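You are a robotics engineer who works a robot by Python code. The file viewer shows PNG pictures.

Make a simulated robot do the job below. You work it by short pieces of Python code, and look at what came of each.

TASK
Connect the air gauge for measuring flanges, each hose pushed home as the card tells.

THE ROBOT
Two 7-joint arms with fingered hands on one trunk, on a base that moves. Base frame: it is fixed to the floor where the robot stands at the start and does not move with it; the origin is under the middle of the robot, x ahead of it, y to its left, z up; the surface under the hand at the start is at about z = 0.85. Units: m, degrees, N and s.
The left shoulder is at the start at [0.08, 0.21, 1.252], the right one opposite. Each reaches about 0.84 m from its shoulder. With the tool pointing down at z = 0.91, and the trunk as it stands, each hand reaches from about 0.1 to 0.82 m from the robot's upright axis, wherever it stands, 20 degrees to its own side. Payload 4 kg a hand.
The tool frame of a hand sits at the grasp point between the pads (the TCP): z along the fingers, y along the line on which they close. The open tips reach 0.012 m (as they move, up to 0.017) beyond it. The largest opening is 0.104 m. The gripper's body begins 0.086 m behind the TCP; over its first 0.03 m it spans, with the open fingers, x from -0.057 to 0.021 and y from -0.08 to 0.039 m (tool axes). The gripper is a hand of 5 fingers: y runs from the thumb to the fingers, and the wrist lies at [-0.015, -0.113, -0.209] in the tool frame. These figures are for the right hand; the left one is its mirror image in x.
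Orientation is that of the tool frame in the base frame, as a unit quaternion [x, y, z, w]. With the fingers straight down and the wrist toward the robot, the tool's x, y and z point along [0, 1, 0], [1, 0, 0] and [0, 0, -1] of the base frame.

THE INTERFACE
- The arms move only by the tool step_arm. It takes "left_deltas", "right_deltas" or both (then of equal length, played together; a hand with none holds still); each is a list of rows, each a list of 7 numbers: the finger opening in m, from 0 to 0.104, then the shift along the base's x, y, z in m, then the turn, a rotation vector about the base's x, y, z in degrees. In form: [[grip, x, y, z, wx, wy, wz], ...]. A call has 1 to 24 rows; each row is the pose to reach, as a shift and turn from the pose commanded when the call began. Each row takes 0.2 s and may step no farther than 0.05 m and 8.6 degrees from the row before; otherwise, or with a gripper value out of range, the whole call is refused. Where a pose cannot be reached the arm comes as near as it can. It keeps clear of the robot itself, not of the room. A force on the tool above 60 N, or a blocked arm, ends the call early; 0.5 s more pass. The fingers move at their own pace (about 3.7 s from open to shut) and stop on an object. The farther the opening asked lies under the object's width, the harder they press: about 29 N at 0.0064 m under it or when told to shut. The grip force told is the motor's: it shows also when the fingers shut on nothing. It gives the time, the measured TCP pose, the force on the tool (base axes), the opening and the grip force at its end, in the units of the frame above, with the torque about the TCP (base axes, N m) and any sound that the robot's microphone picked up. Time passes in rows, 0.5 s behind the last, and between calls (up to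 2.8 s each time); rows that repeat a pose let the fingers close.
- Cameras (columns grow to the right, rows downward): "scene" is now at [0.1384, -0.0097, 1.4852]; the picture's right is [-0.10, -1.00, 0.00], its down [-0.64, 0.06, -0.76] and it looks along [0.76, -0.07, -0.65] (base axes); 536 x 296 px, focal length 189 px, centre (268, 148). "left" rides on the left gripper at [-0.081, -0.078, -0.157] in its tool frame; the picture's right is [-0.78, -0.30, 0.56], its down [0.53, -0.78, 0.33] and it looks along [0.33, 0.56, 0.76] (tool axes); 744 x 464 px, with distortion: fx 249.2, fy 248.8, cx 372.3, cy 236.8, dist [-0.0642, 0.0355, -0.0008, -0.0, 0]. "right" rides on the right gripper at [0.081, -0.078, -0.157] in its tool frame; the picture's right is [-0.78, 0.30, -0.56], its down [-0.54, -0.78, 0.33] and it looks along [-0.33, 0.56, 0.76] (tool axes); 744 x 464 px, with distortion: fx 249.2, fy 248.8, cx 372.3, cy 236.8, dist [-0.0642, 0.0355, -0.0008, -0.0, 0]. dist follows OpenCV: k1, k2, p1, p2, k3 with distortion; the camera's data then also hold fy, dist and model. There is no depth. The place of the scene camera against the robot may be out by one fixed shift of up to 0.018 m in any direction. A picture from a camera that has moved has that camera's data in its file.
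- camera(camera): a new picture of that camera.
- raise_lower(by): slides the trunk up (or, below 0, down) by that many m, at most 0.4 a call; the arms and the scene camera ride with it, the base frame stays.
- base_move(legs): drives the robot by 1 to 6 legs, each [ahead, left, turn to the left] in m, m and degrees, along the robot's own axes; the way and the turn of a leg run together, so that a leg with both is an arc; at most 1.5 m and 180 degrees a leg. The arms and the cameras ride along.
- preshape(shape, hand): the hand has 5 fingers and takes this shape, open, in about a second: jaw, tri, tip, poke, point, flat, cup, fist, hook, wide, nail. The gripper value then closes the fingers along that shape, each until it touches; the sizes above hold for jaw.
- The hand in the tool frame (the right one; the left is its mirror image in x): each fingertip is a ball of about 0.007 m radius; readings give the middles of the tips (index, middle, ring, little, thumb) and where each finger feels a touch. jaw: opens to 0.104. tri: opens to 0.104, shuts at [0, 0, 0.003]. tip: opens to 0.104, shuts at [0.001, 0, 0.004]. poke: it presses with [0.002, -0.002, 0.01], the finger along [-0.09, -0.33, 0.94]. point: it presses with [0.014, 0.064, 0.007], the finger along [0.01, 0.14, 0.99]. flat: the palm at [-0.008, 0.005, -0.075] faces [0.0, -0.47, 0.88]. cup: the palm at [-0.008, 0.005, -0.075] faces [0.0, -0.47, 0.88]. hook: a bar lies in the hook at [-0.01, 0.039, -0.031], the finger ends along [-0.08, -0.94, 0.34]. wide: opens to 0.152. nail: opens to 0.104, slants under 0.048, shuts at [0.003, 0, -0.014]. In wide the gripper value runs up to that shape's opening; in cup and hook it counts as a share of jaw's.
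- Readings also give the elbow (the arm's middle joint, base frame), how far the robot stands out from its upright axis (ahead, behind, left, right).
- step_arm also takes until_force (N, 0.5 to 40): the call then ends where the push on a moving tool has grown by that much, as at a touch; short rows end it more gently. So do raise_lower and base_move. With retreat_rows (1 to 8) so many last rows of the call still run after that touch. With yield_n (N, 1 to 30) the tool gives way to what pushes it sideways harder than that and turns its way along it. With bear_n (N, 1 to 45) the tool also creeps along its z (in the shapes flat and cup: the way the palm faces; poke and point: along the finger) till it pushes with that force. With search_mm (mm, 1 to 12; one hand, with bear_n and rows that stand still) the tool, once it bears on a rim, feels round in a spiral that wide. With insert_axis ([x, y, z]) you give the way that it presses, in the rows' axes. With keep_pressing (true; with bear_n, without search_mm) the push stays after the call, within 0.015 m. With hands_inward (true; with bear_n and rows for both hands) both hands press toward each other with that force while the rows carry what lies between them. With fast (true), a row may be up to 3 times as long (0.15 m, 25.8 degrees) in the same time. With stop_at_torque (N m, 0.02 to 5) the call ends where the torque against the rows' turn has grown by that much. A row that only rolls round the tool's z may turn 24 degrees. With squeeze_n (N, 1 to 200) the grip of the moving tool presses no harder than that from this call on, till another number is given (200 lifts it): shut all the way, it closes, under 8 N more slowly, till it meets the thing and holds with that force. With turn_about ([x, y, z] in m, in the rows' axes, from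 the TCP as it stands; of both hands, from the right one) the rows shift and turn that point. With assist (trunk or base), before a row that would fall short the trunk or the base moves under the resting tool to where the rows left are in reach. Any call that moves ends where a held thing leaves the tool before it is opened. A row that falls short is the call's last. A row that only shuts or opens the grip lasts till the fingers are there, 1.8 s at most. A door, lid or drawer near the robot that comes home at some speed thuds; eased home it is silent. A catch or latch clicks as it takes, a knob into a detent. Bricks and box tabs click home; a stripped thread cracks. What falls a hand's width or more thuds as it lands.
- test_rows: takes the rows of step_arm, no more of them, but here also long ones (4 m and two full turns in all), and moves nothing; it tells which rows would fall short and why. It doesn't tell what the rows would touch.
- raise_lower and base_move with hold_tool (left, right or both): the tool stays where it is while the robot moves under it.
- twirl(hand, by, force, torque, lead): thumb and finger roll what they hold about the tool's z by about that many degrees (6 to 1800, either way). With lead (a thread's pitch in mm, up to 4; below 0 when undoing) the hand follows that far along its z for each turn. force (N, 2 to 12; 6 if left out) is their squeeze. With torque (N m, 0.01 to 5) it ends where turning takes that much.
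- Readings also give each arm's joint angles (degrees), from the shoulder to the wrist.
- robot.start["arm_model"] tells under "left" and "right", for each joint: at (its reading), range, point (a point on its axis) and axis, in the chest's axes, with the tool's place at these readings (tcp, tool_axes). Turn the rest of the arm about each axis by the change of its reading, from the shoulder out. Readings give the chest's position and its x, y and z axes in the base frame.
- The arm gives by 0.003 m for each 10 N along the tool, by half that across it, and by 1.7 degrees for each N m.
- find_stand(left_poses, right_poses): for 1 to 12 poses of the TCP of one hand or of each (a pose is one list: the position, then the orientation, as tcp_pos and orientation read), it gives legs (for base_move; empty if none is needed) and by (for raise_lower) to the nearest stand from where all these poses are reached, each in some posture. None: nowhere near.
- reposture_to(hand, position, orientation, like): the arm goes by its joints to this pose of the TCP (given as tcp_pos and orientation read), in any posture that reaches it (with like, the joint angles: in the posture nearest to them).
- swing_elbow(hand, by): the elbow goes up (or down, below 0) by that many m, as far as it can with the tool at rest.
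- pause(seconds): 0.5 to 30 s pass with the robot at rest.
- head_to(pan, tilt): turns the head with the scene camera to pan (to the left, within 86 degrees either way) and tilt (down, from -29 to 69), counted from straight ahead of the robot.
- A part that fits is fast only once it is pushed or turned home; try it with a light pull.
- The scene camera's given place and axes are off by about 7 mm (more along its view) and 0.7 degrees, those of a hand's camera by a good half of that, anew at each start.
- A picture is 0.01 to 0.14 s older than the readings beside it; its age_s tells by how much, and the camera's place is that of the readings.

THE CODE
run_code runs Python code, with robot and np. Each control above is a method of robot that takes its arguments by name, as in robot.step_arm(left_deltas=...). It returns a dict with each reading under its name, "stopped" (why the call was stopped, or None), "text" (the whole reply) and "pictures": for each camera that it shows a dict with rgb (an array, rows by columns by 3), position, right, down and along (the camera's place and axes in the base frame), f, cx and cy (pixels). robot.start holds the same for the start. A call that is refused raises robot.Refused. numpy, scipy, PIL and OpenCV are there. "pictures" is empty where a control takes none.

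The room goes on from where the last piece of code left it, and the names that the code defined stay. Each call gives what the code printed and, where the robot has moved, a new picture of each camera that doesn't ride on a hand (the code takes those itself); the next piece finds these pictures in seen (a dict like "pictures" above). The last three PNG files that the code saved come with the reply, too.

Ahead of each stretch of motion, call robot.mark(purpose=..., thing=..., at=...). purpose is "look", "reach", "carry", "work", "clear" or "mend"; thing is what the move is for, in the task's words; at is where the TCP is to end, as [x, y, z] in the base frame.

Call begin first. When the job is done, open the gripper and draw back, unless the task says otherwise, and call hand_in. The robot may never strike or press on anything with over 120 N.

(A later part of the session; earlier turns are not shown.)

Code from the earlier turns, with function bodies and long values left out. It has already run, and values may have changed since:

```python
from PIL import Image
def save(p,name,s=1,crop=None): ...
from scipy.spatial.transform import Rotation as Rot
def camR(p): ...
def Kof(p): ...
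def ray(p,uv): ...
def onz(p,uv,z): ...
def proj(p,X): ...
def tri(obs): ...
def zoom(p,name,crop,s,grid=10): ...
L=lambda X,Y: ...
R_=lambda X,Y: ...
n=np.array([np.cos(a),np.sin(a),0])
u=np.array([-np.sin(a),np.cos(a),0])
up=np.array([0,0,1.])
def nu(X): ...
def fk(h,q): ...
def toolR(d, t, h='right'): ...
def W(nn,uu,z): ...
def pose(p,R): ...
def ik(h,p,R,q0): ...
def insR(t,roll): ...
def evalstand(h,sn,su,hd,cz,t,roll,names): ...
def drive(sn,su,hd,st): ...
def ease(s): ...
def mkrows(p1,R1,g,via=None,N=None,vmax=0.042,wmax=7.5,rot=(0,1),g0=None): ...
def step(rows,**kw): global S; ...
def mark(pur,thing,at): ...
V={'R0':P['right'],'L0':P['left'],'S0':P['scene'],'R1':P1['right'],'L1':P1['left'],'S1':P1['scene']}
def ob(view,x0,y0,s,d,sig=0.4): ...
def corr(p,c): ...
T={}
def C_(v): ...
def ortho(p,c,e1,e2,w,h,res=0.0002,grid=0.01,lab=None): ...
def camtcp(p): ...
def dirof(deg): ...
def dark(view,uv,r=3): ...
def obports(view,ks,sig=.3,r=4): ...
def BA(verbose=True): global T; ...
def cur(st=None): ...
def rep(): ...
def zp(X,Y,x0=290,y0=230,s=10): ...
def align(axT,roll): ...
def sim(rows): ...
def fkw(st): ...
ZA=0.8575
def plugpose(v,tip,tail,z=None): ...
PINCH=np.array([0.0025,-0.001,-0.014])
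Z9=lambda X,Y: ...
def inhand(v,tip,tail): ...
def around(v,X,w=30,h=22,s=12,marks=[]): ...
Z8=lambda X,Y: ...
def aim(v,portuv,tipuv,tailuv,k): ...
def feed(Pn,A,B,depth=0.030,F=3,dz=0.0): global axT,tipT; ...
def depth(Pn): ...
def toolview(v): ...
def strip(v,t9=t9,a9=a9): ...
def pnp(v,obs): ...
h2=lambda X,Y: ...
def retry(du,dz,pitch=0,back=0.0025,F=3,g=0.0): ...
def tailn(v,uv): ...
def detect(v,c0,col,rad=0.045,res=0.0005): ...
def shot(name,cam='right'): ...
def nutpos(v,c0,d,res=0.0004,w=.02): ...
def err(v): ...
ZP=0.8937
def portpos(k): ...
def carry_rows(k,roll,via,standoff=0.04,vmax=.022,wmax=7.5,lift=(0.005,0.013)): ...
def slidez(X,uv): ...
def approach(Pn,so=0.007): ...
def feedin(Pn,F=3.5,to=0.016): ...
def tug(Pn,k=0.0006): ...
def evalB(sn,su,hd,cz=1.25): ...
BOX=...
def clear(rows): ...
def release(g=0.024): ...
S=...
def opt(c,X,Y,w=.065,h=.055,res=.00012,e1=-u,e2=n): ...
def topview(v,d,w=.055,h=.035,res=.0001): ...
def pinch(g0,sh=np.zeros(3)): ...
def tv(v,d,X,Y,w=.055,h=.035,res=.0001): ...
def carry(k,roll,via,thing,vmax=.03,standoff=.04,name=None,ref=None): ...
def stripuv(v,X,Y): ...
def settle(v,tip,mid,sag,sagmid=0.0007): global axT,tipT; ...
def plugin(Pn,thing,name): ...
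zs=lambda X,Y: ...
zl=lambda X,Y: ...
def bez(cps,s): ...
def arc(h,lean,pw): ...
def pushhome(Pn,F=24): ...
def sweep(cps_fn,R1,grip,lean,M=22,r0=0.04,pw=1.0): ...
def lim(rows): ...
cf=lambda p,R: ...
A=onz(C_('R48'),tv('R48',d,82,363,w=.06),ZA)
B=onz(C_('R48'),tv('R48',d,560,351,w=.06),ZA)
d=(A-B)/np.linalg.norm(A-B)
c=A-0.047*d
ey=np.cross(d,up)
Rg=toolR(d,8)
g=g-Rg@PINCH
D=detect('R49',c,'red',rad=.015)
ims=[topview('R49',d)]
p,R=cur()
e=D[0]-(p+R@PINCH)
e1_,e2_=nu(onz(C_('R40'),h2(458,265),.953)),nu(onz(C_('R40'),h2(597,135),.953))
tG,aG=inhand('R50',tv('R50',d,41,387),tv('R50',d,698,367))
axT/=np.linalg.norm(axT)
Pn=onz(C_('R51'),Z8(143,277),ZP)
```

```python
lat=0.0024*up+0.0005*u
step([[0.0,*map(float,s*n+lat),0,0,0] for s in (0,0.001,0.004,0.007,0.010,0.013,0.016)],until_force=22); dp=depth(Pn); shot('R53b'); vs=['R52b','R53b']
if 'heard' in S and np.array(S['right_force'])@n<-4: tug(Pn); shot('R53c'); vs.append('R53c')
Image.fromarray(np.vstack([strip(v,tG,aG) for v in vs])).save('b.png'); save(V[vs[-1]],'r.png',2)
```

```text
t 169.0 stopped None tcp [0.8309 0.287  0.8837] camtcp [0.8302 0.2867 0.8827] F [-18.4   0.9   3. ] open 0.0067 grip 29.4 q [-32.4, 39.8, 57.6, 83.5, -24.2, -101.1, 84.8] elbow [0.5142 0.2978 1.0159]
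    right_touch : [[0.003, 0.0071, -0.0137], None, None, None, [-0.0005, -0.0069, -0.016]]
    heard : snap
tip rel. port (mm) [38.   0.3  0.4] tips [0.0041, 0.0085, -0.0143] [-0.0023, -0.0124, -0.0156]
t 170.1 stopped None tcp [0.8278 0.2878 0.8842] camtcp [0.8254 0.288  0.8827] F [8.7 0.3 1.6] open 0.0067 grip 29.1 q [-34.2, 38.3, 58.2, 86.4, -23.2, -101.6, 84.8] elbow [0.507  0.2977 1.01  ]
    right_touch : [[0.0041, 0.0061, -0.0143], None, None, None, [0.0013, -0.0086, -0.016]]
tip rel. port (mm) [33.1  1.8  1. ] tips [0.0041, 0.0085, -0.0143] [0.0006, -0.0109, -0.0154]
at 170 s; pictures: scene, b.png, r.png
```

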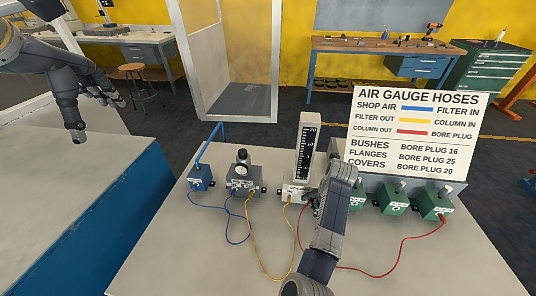

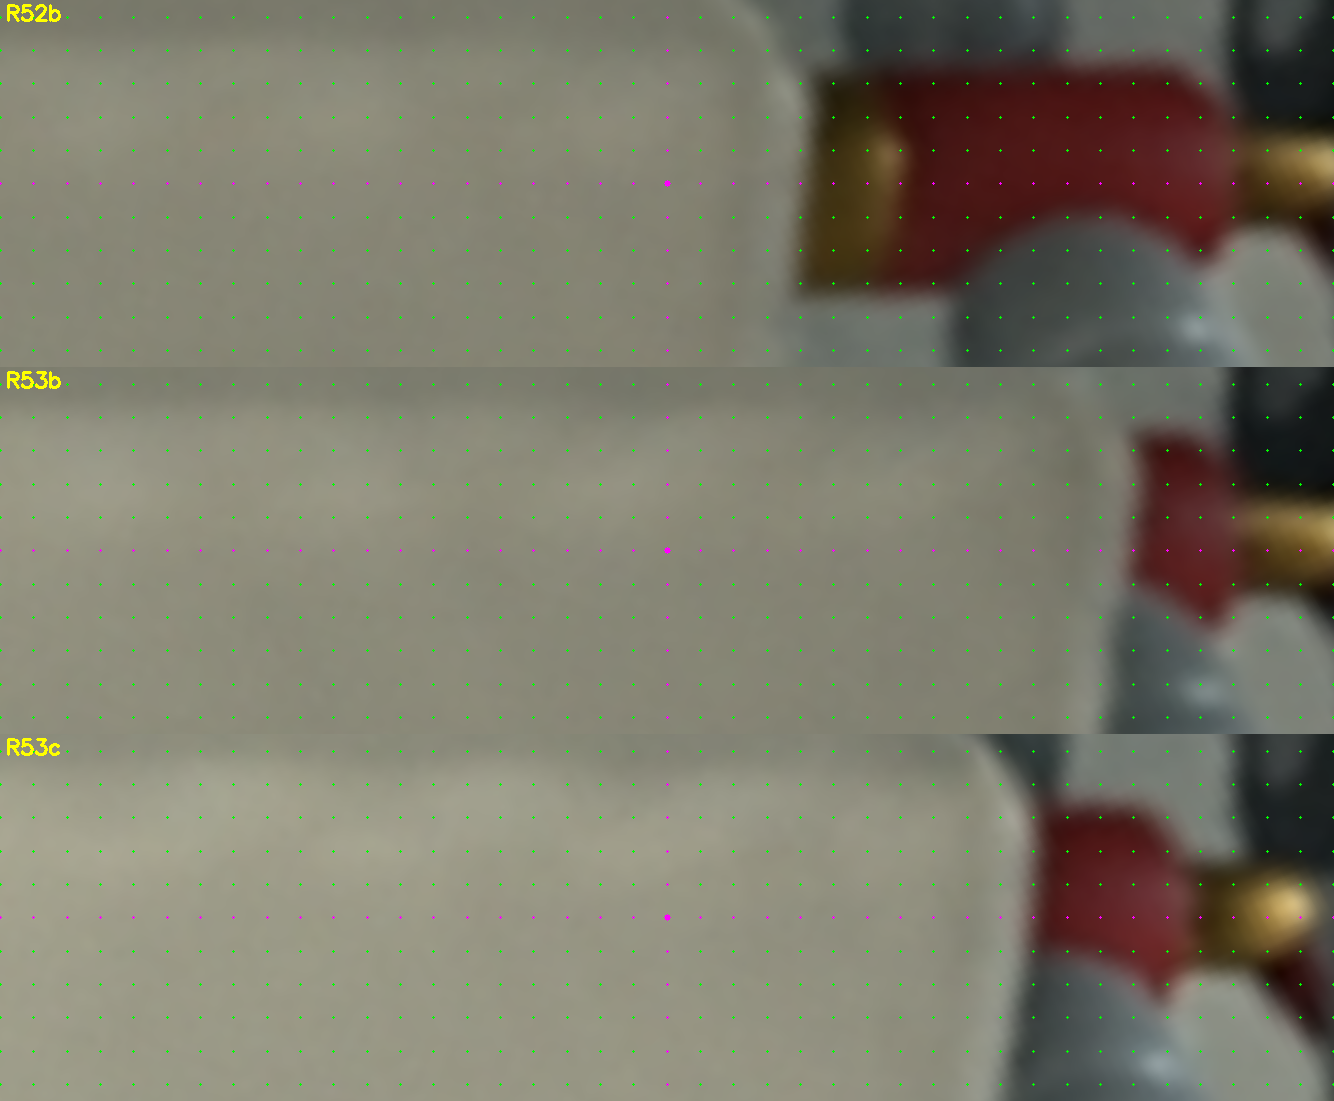

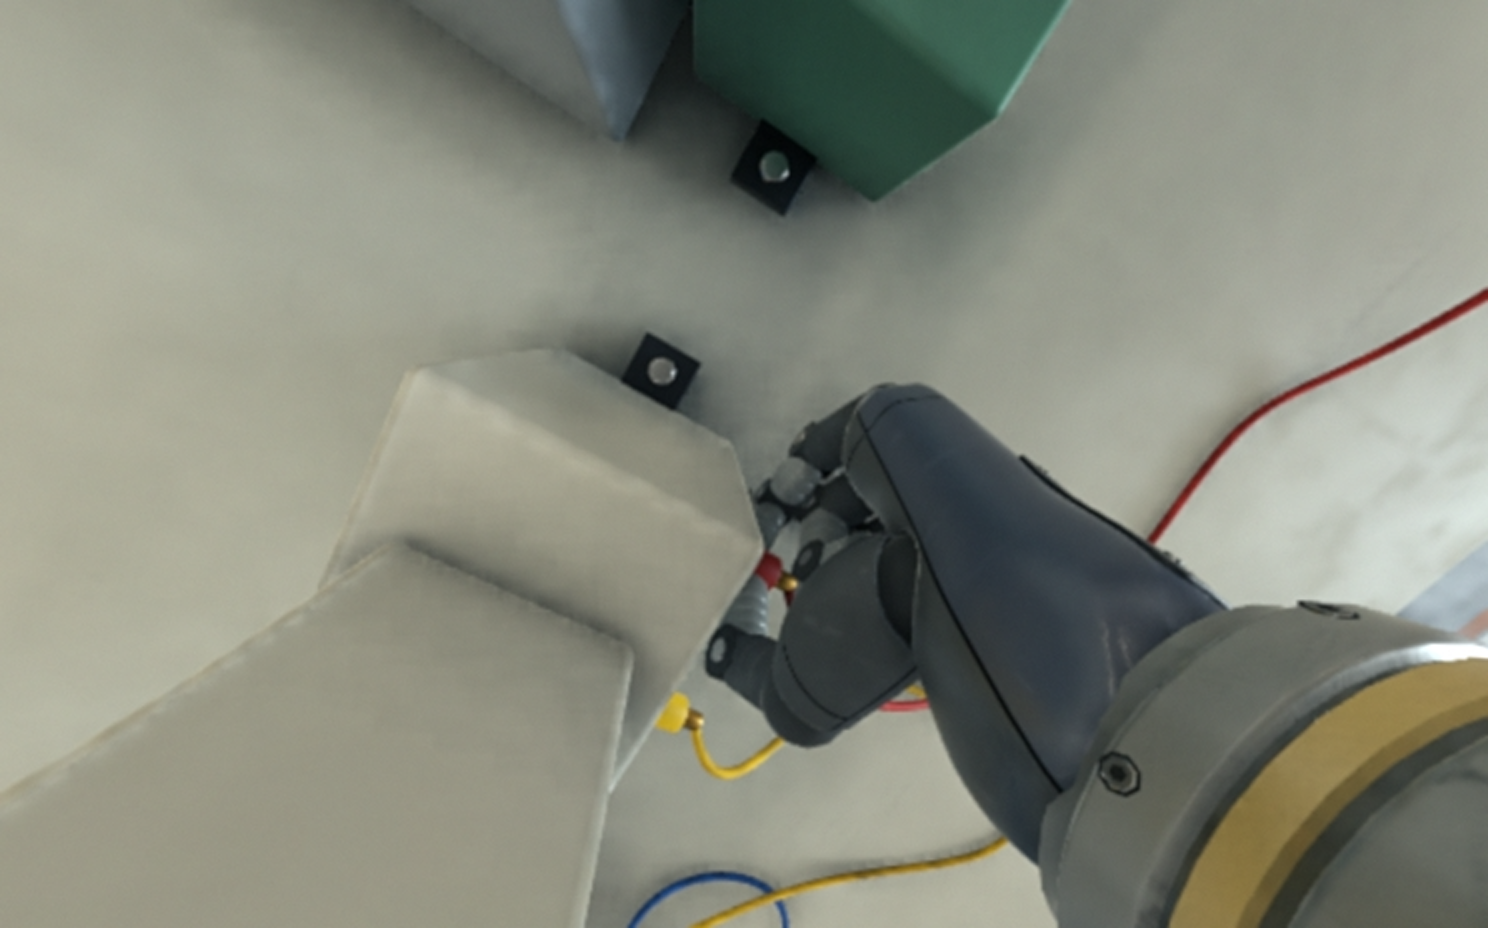

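```python
p,R=cur(); p1=p-0.035*R[:,2]-0.075*n+0.01*up
pe=W(.62,.12,1.0); Re=Rot.from_rotvec(-u*25,degrees=True).as_matrix()@toolR(dirof(55),15)
mark('clear','red hose',pe); release()
p,R=cur(); rows=mkrows(p1,R,0.03,via=[p-0.04*R[:,2]-0.008*n],N=5); clear(rows); step(rows); shot('R54')
rows=mkrows(pe,Re,0.104,via=[p1+0.05*up-0.05*n],N=11); tr=robot.test_rows(right_deltas=rows); print(lim(rows),tr['text'])
if clear(rows)>0 and tr['text'].startswith('every row') and lim(rows)[1]<8.5: step(rows)
shot('R55'); shot('L55','left'); shot('S55','scene')
save(V['R55'],'r.png',2); zoom(V['S55'],'s.png',(160,80,500,296),4,20)
ims=[ortho(C_(v),portpos(k),-u,n,.025,.05,res=.0002,grid=.01,lab=k) for v,k in [('L55','shop'),('L55','fin'),('L55','fout'),('R54','cin'),('R54','cout'),('R55','pC')]]
Image.fromarray(np.hstack(ims)).save('a.png')
```

```text
t 170.9 stopped None tcp [0.8256 0.2869 0.8827] camtcp [0.825  0.2864 0.8818] F [-0.1  0.3 -0.4] open 0.0171 grip 0.1 q [-33.9, 38.5, 58.1, 85.9, -23.4, -101.7, 84.7] elbow [0.5074 0.2955 1.0113]
clearance {'cam': (0.032, 'card', 0), 'wrist': (0.046, 'pillar', 0), 'brk': (0.058, 'pillar', 0), 'mcp': (0.041, 'colb', 0), 'thumb': (0.013, 'colb', 0), 'little': (0.071, 'colb', 0), 'cuff': (0.046, 'pillar', 0)}
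t 172.4 stopped None tcp [0.7475 0.2634 0.9177] camtcp [0.7464 0.262  0.9182] F [ 0.1 -0.4  0.1] open 0.0301 grip 0.0 q [-43.6, 29.3, 62.9, 107.5, -18.7, -114.5, 84.0] elbow [0.4632 0.2767 0.9871]
(np.float64(0.027861021620972), np.float64(9.330068102257592)) right hand would fall short: row 8, 9, 10, 11 (row 8: the arm would meet the robot's body; short by 0.018 m and 5.0 degrees; the last pose is in reach with the trunk moved by 0.05 m; with assist the robot looks for a place from which the rows are in reach)
right fingertips at the last pose, as now bent (base frame): [[0.629, -0.11, 1.019], [0.59, -0.096, 1.032], [0.573, -0.104, 1.03], [0.562, -0.11, 1.031], [0.606, -0.074, 1.005]]
clearance {'cam': (0.071, 'pillar', 0), 'wrist': (0.125, 'pillar', 0), 'brk': (0.118, 'pillar', 0), 'mcp': (0.095, 'A', 0), 'thumb': (0.097, 'colb', 0), 'little': (0.151, 'colb', 0), 'cuff': (0.125, 'pillar', 0)}
at 172 s; pictures: scene, r.png, s.png, a.png
```

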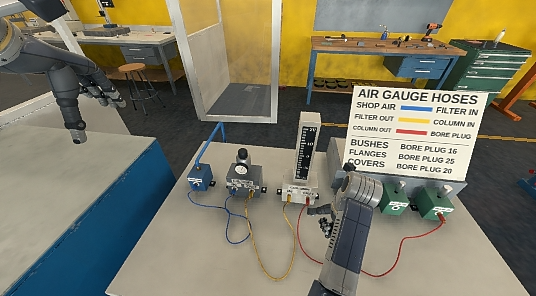

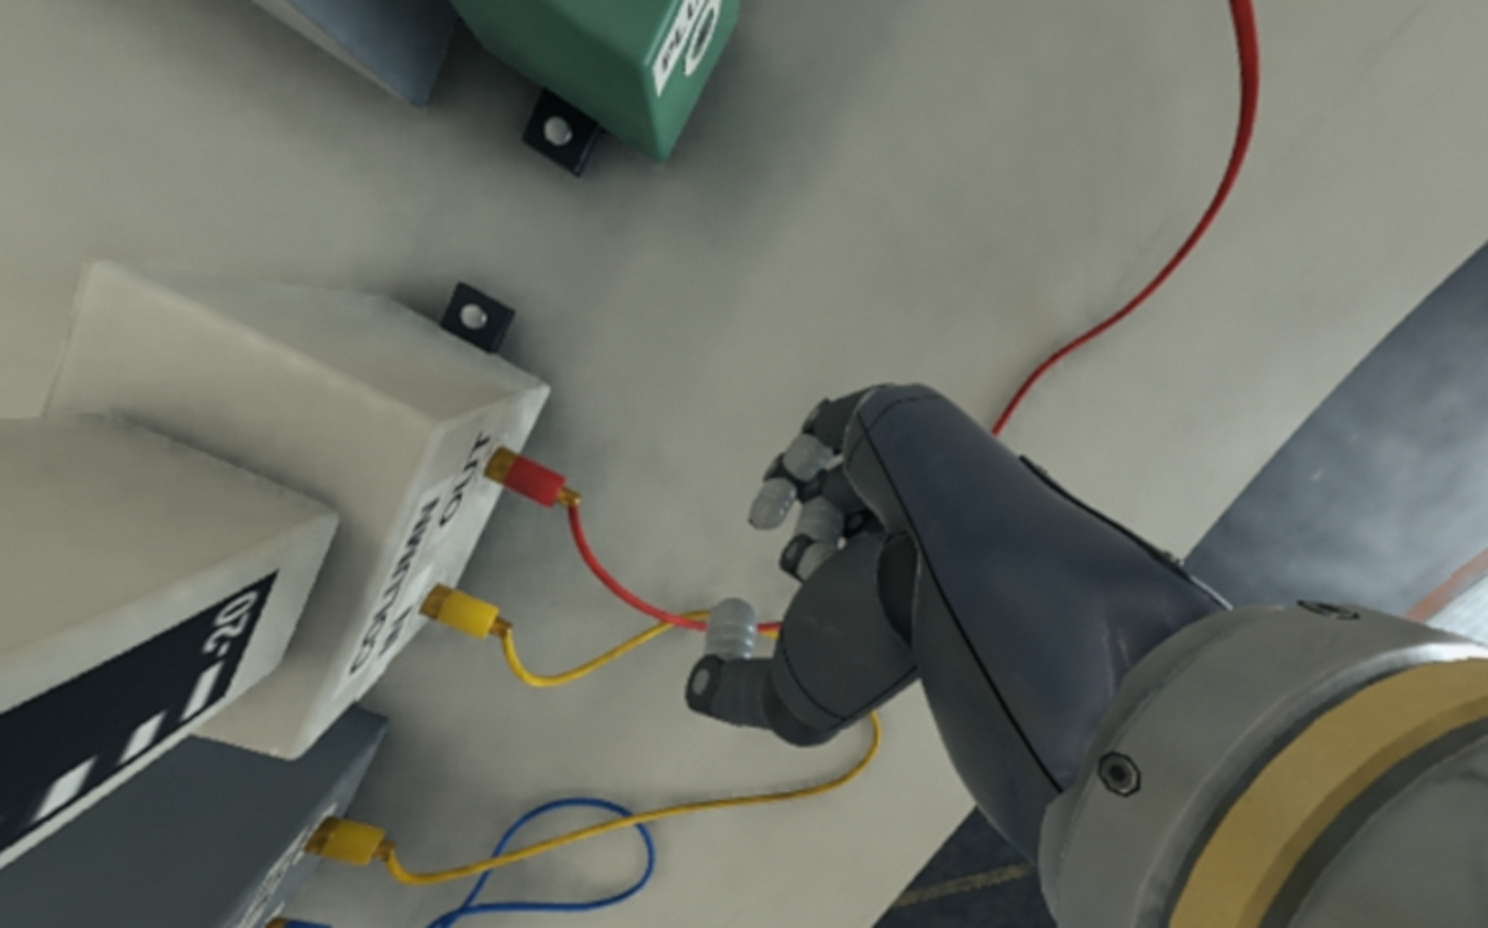

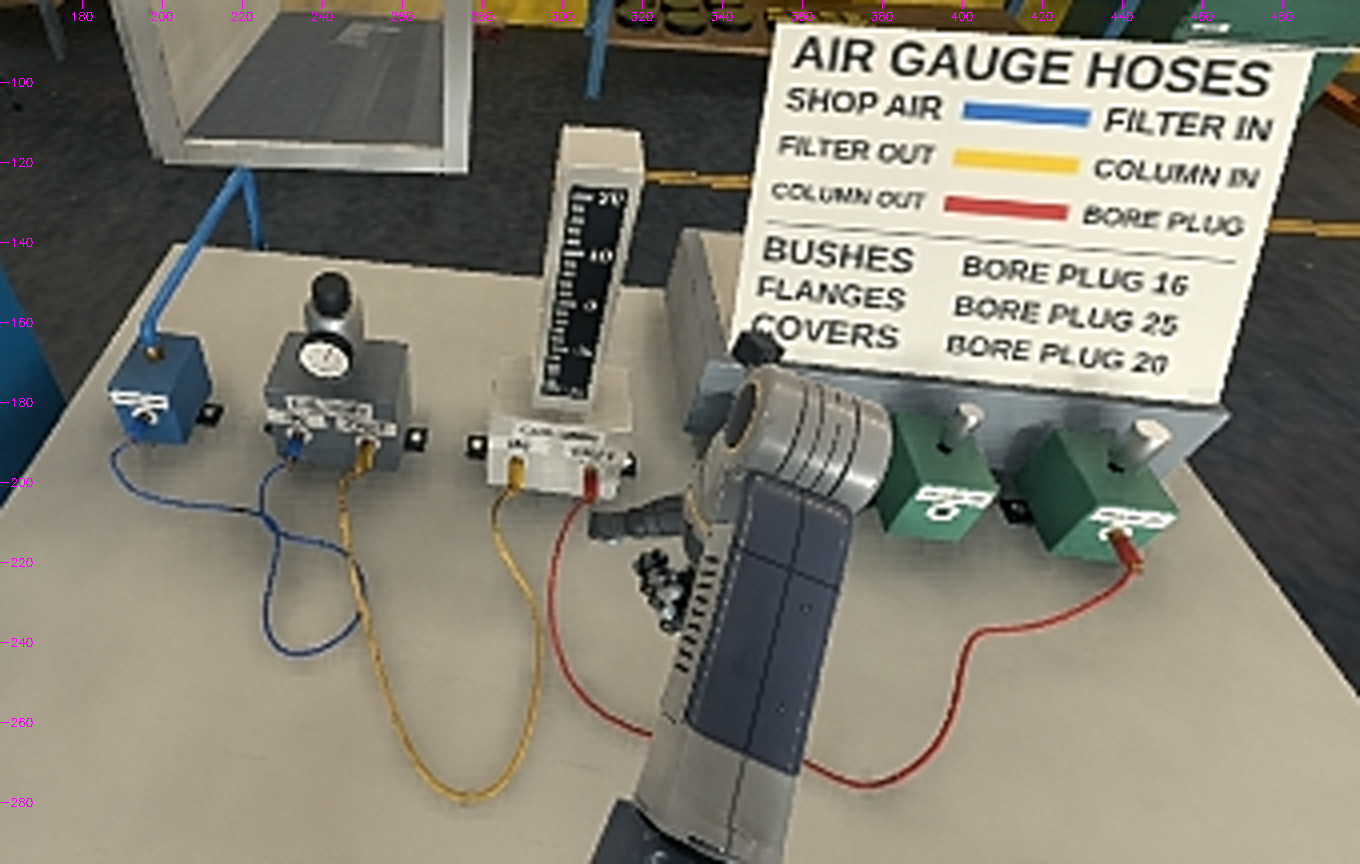

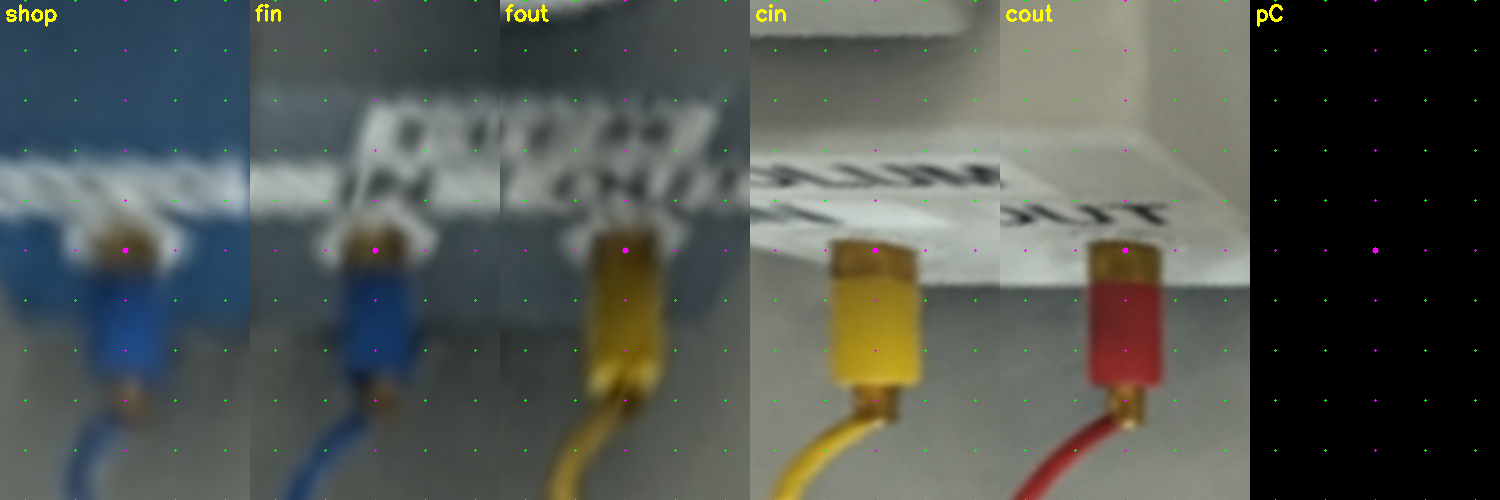

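```python
p1,R=cur(); done=False
for pe,lean,dr in [(W(.68,.10,1.01),25,50),(W(.68,.06,1.0),20,55),(W(.70,.10,1.0),20,45),(W(.68,.12,.97),15,50)]:
    Re=Rot.from_rotvec(-u*lean,degrees=True).as_matrix()@Rot.from_rotvec(n*15,degrees=True).as_matrix()@toolR(dirof(dr),15)
    rows=mkrows(pe,Re,0.104,via=[p1+0.04*up-0.03*n-0.03*u],N=12); tr=robot.test_rows(right_deltas=rows); print(lim(rows),tr['text'].split('\n')[0])
    if tr['text'].startswith('every row') and lim(rows)[1]<8.5 and clear(rows)>0:
        mark('clear','red hose',pe); step(rows); done=True; break
shot('R56'); shot('S56','scene'); save(V['R56'],'r.png',2); zoom(V['S56'],'s.png',(160,80,500,296),4,20)
Image.fromarray(np.hstack([ortho(C_(v),portpos('pC'),-u,n,.04,.06,res=.0002,grid=.01,lab=v) for v in ['R56','S56']])).save('a.png')
```

```text
(np.float64(0.023518706138225643), np.float64(7.680048625550749)) every row is in reach
clearance {'cam': (0.075, 'pillar', 0), 'wrist': (0.126, 'pillar', 0), 'brk': (0.119, 'pillar', 0), 'mcp': (0.092, 'A', 0), 'thumb': (0.094, 'colb', 0), 'little': (0.149, 'colb', 0), 'cuff': (0.125, 'pillar', 0)}
t 176.0 stopped None tcp [0.6812 0.1009 1.0091] camtcp [0.6791 0.0995 1.0097] F [ 0.4 -0.2  0.8] open 0.1 grip 0.1 q [-28.1, -61.8, 47.2, 140.6, 13.4, -31.7, 80.1] elbow [ 0.1913 -0.0205  1.1238]
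at 176 s; pictures: scene, r.png, s.png, a.png
```

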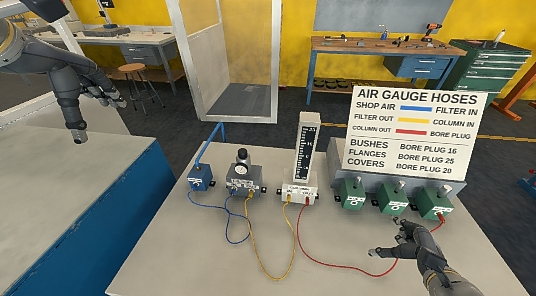

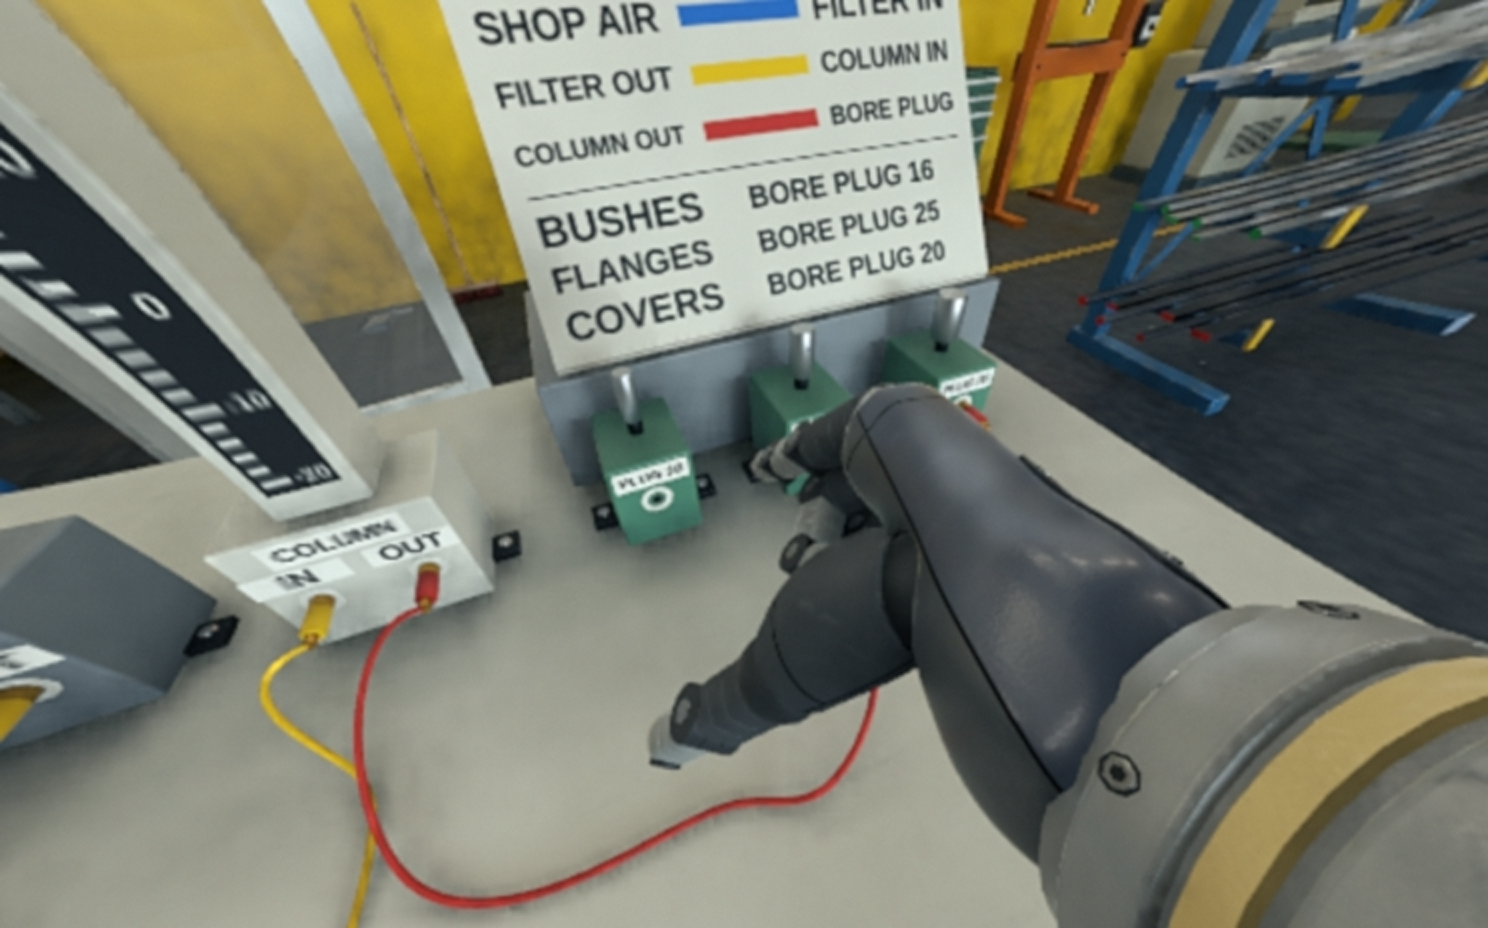

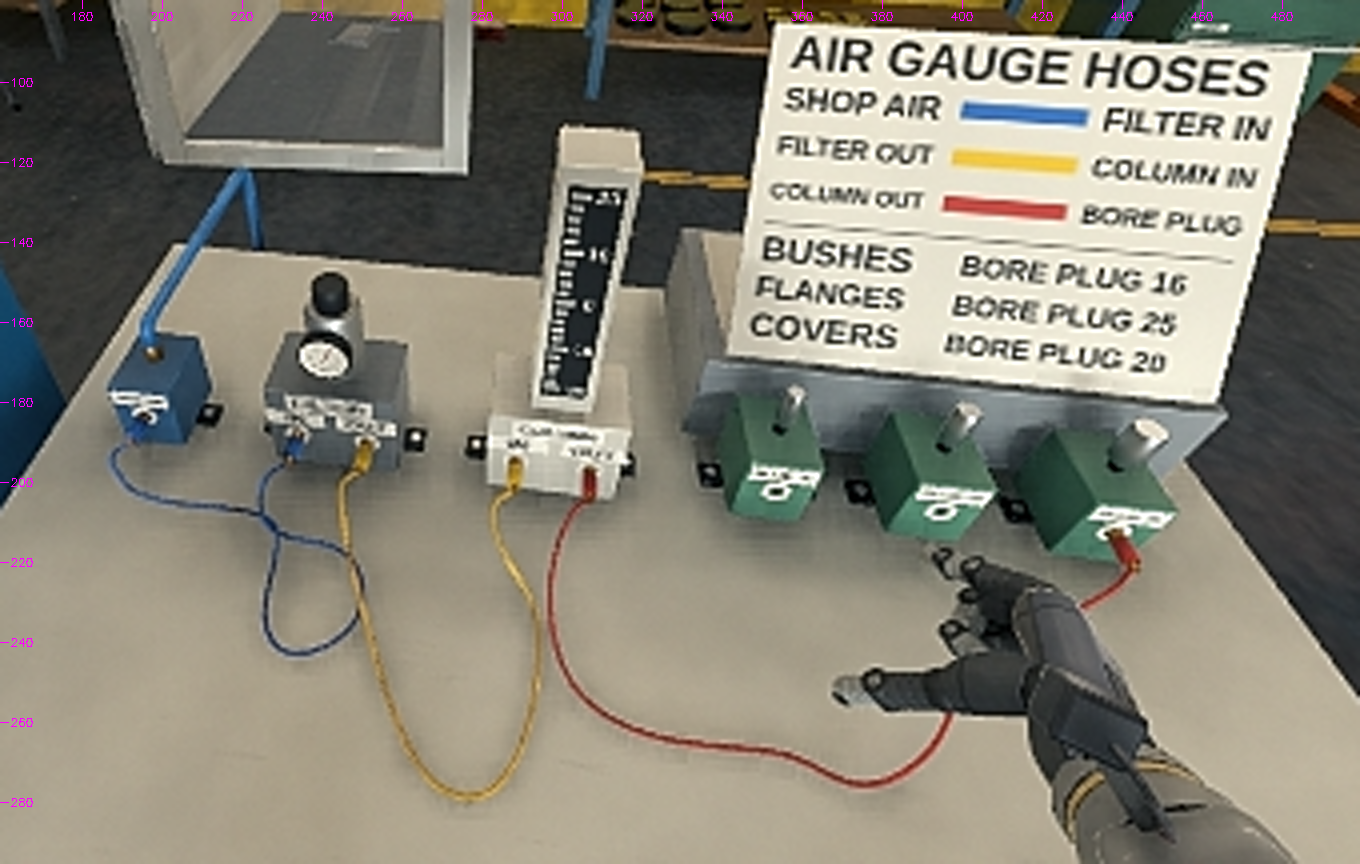

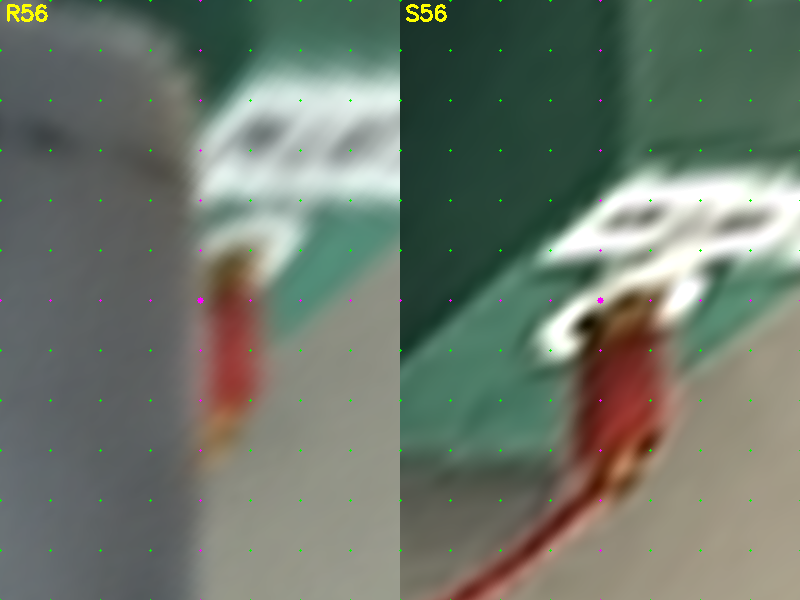

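Request:
hand_in()

```text
Handed in.
```

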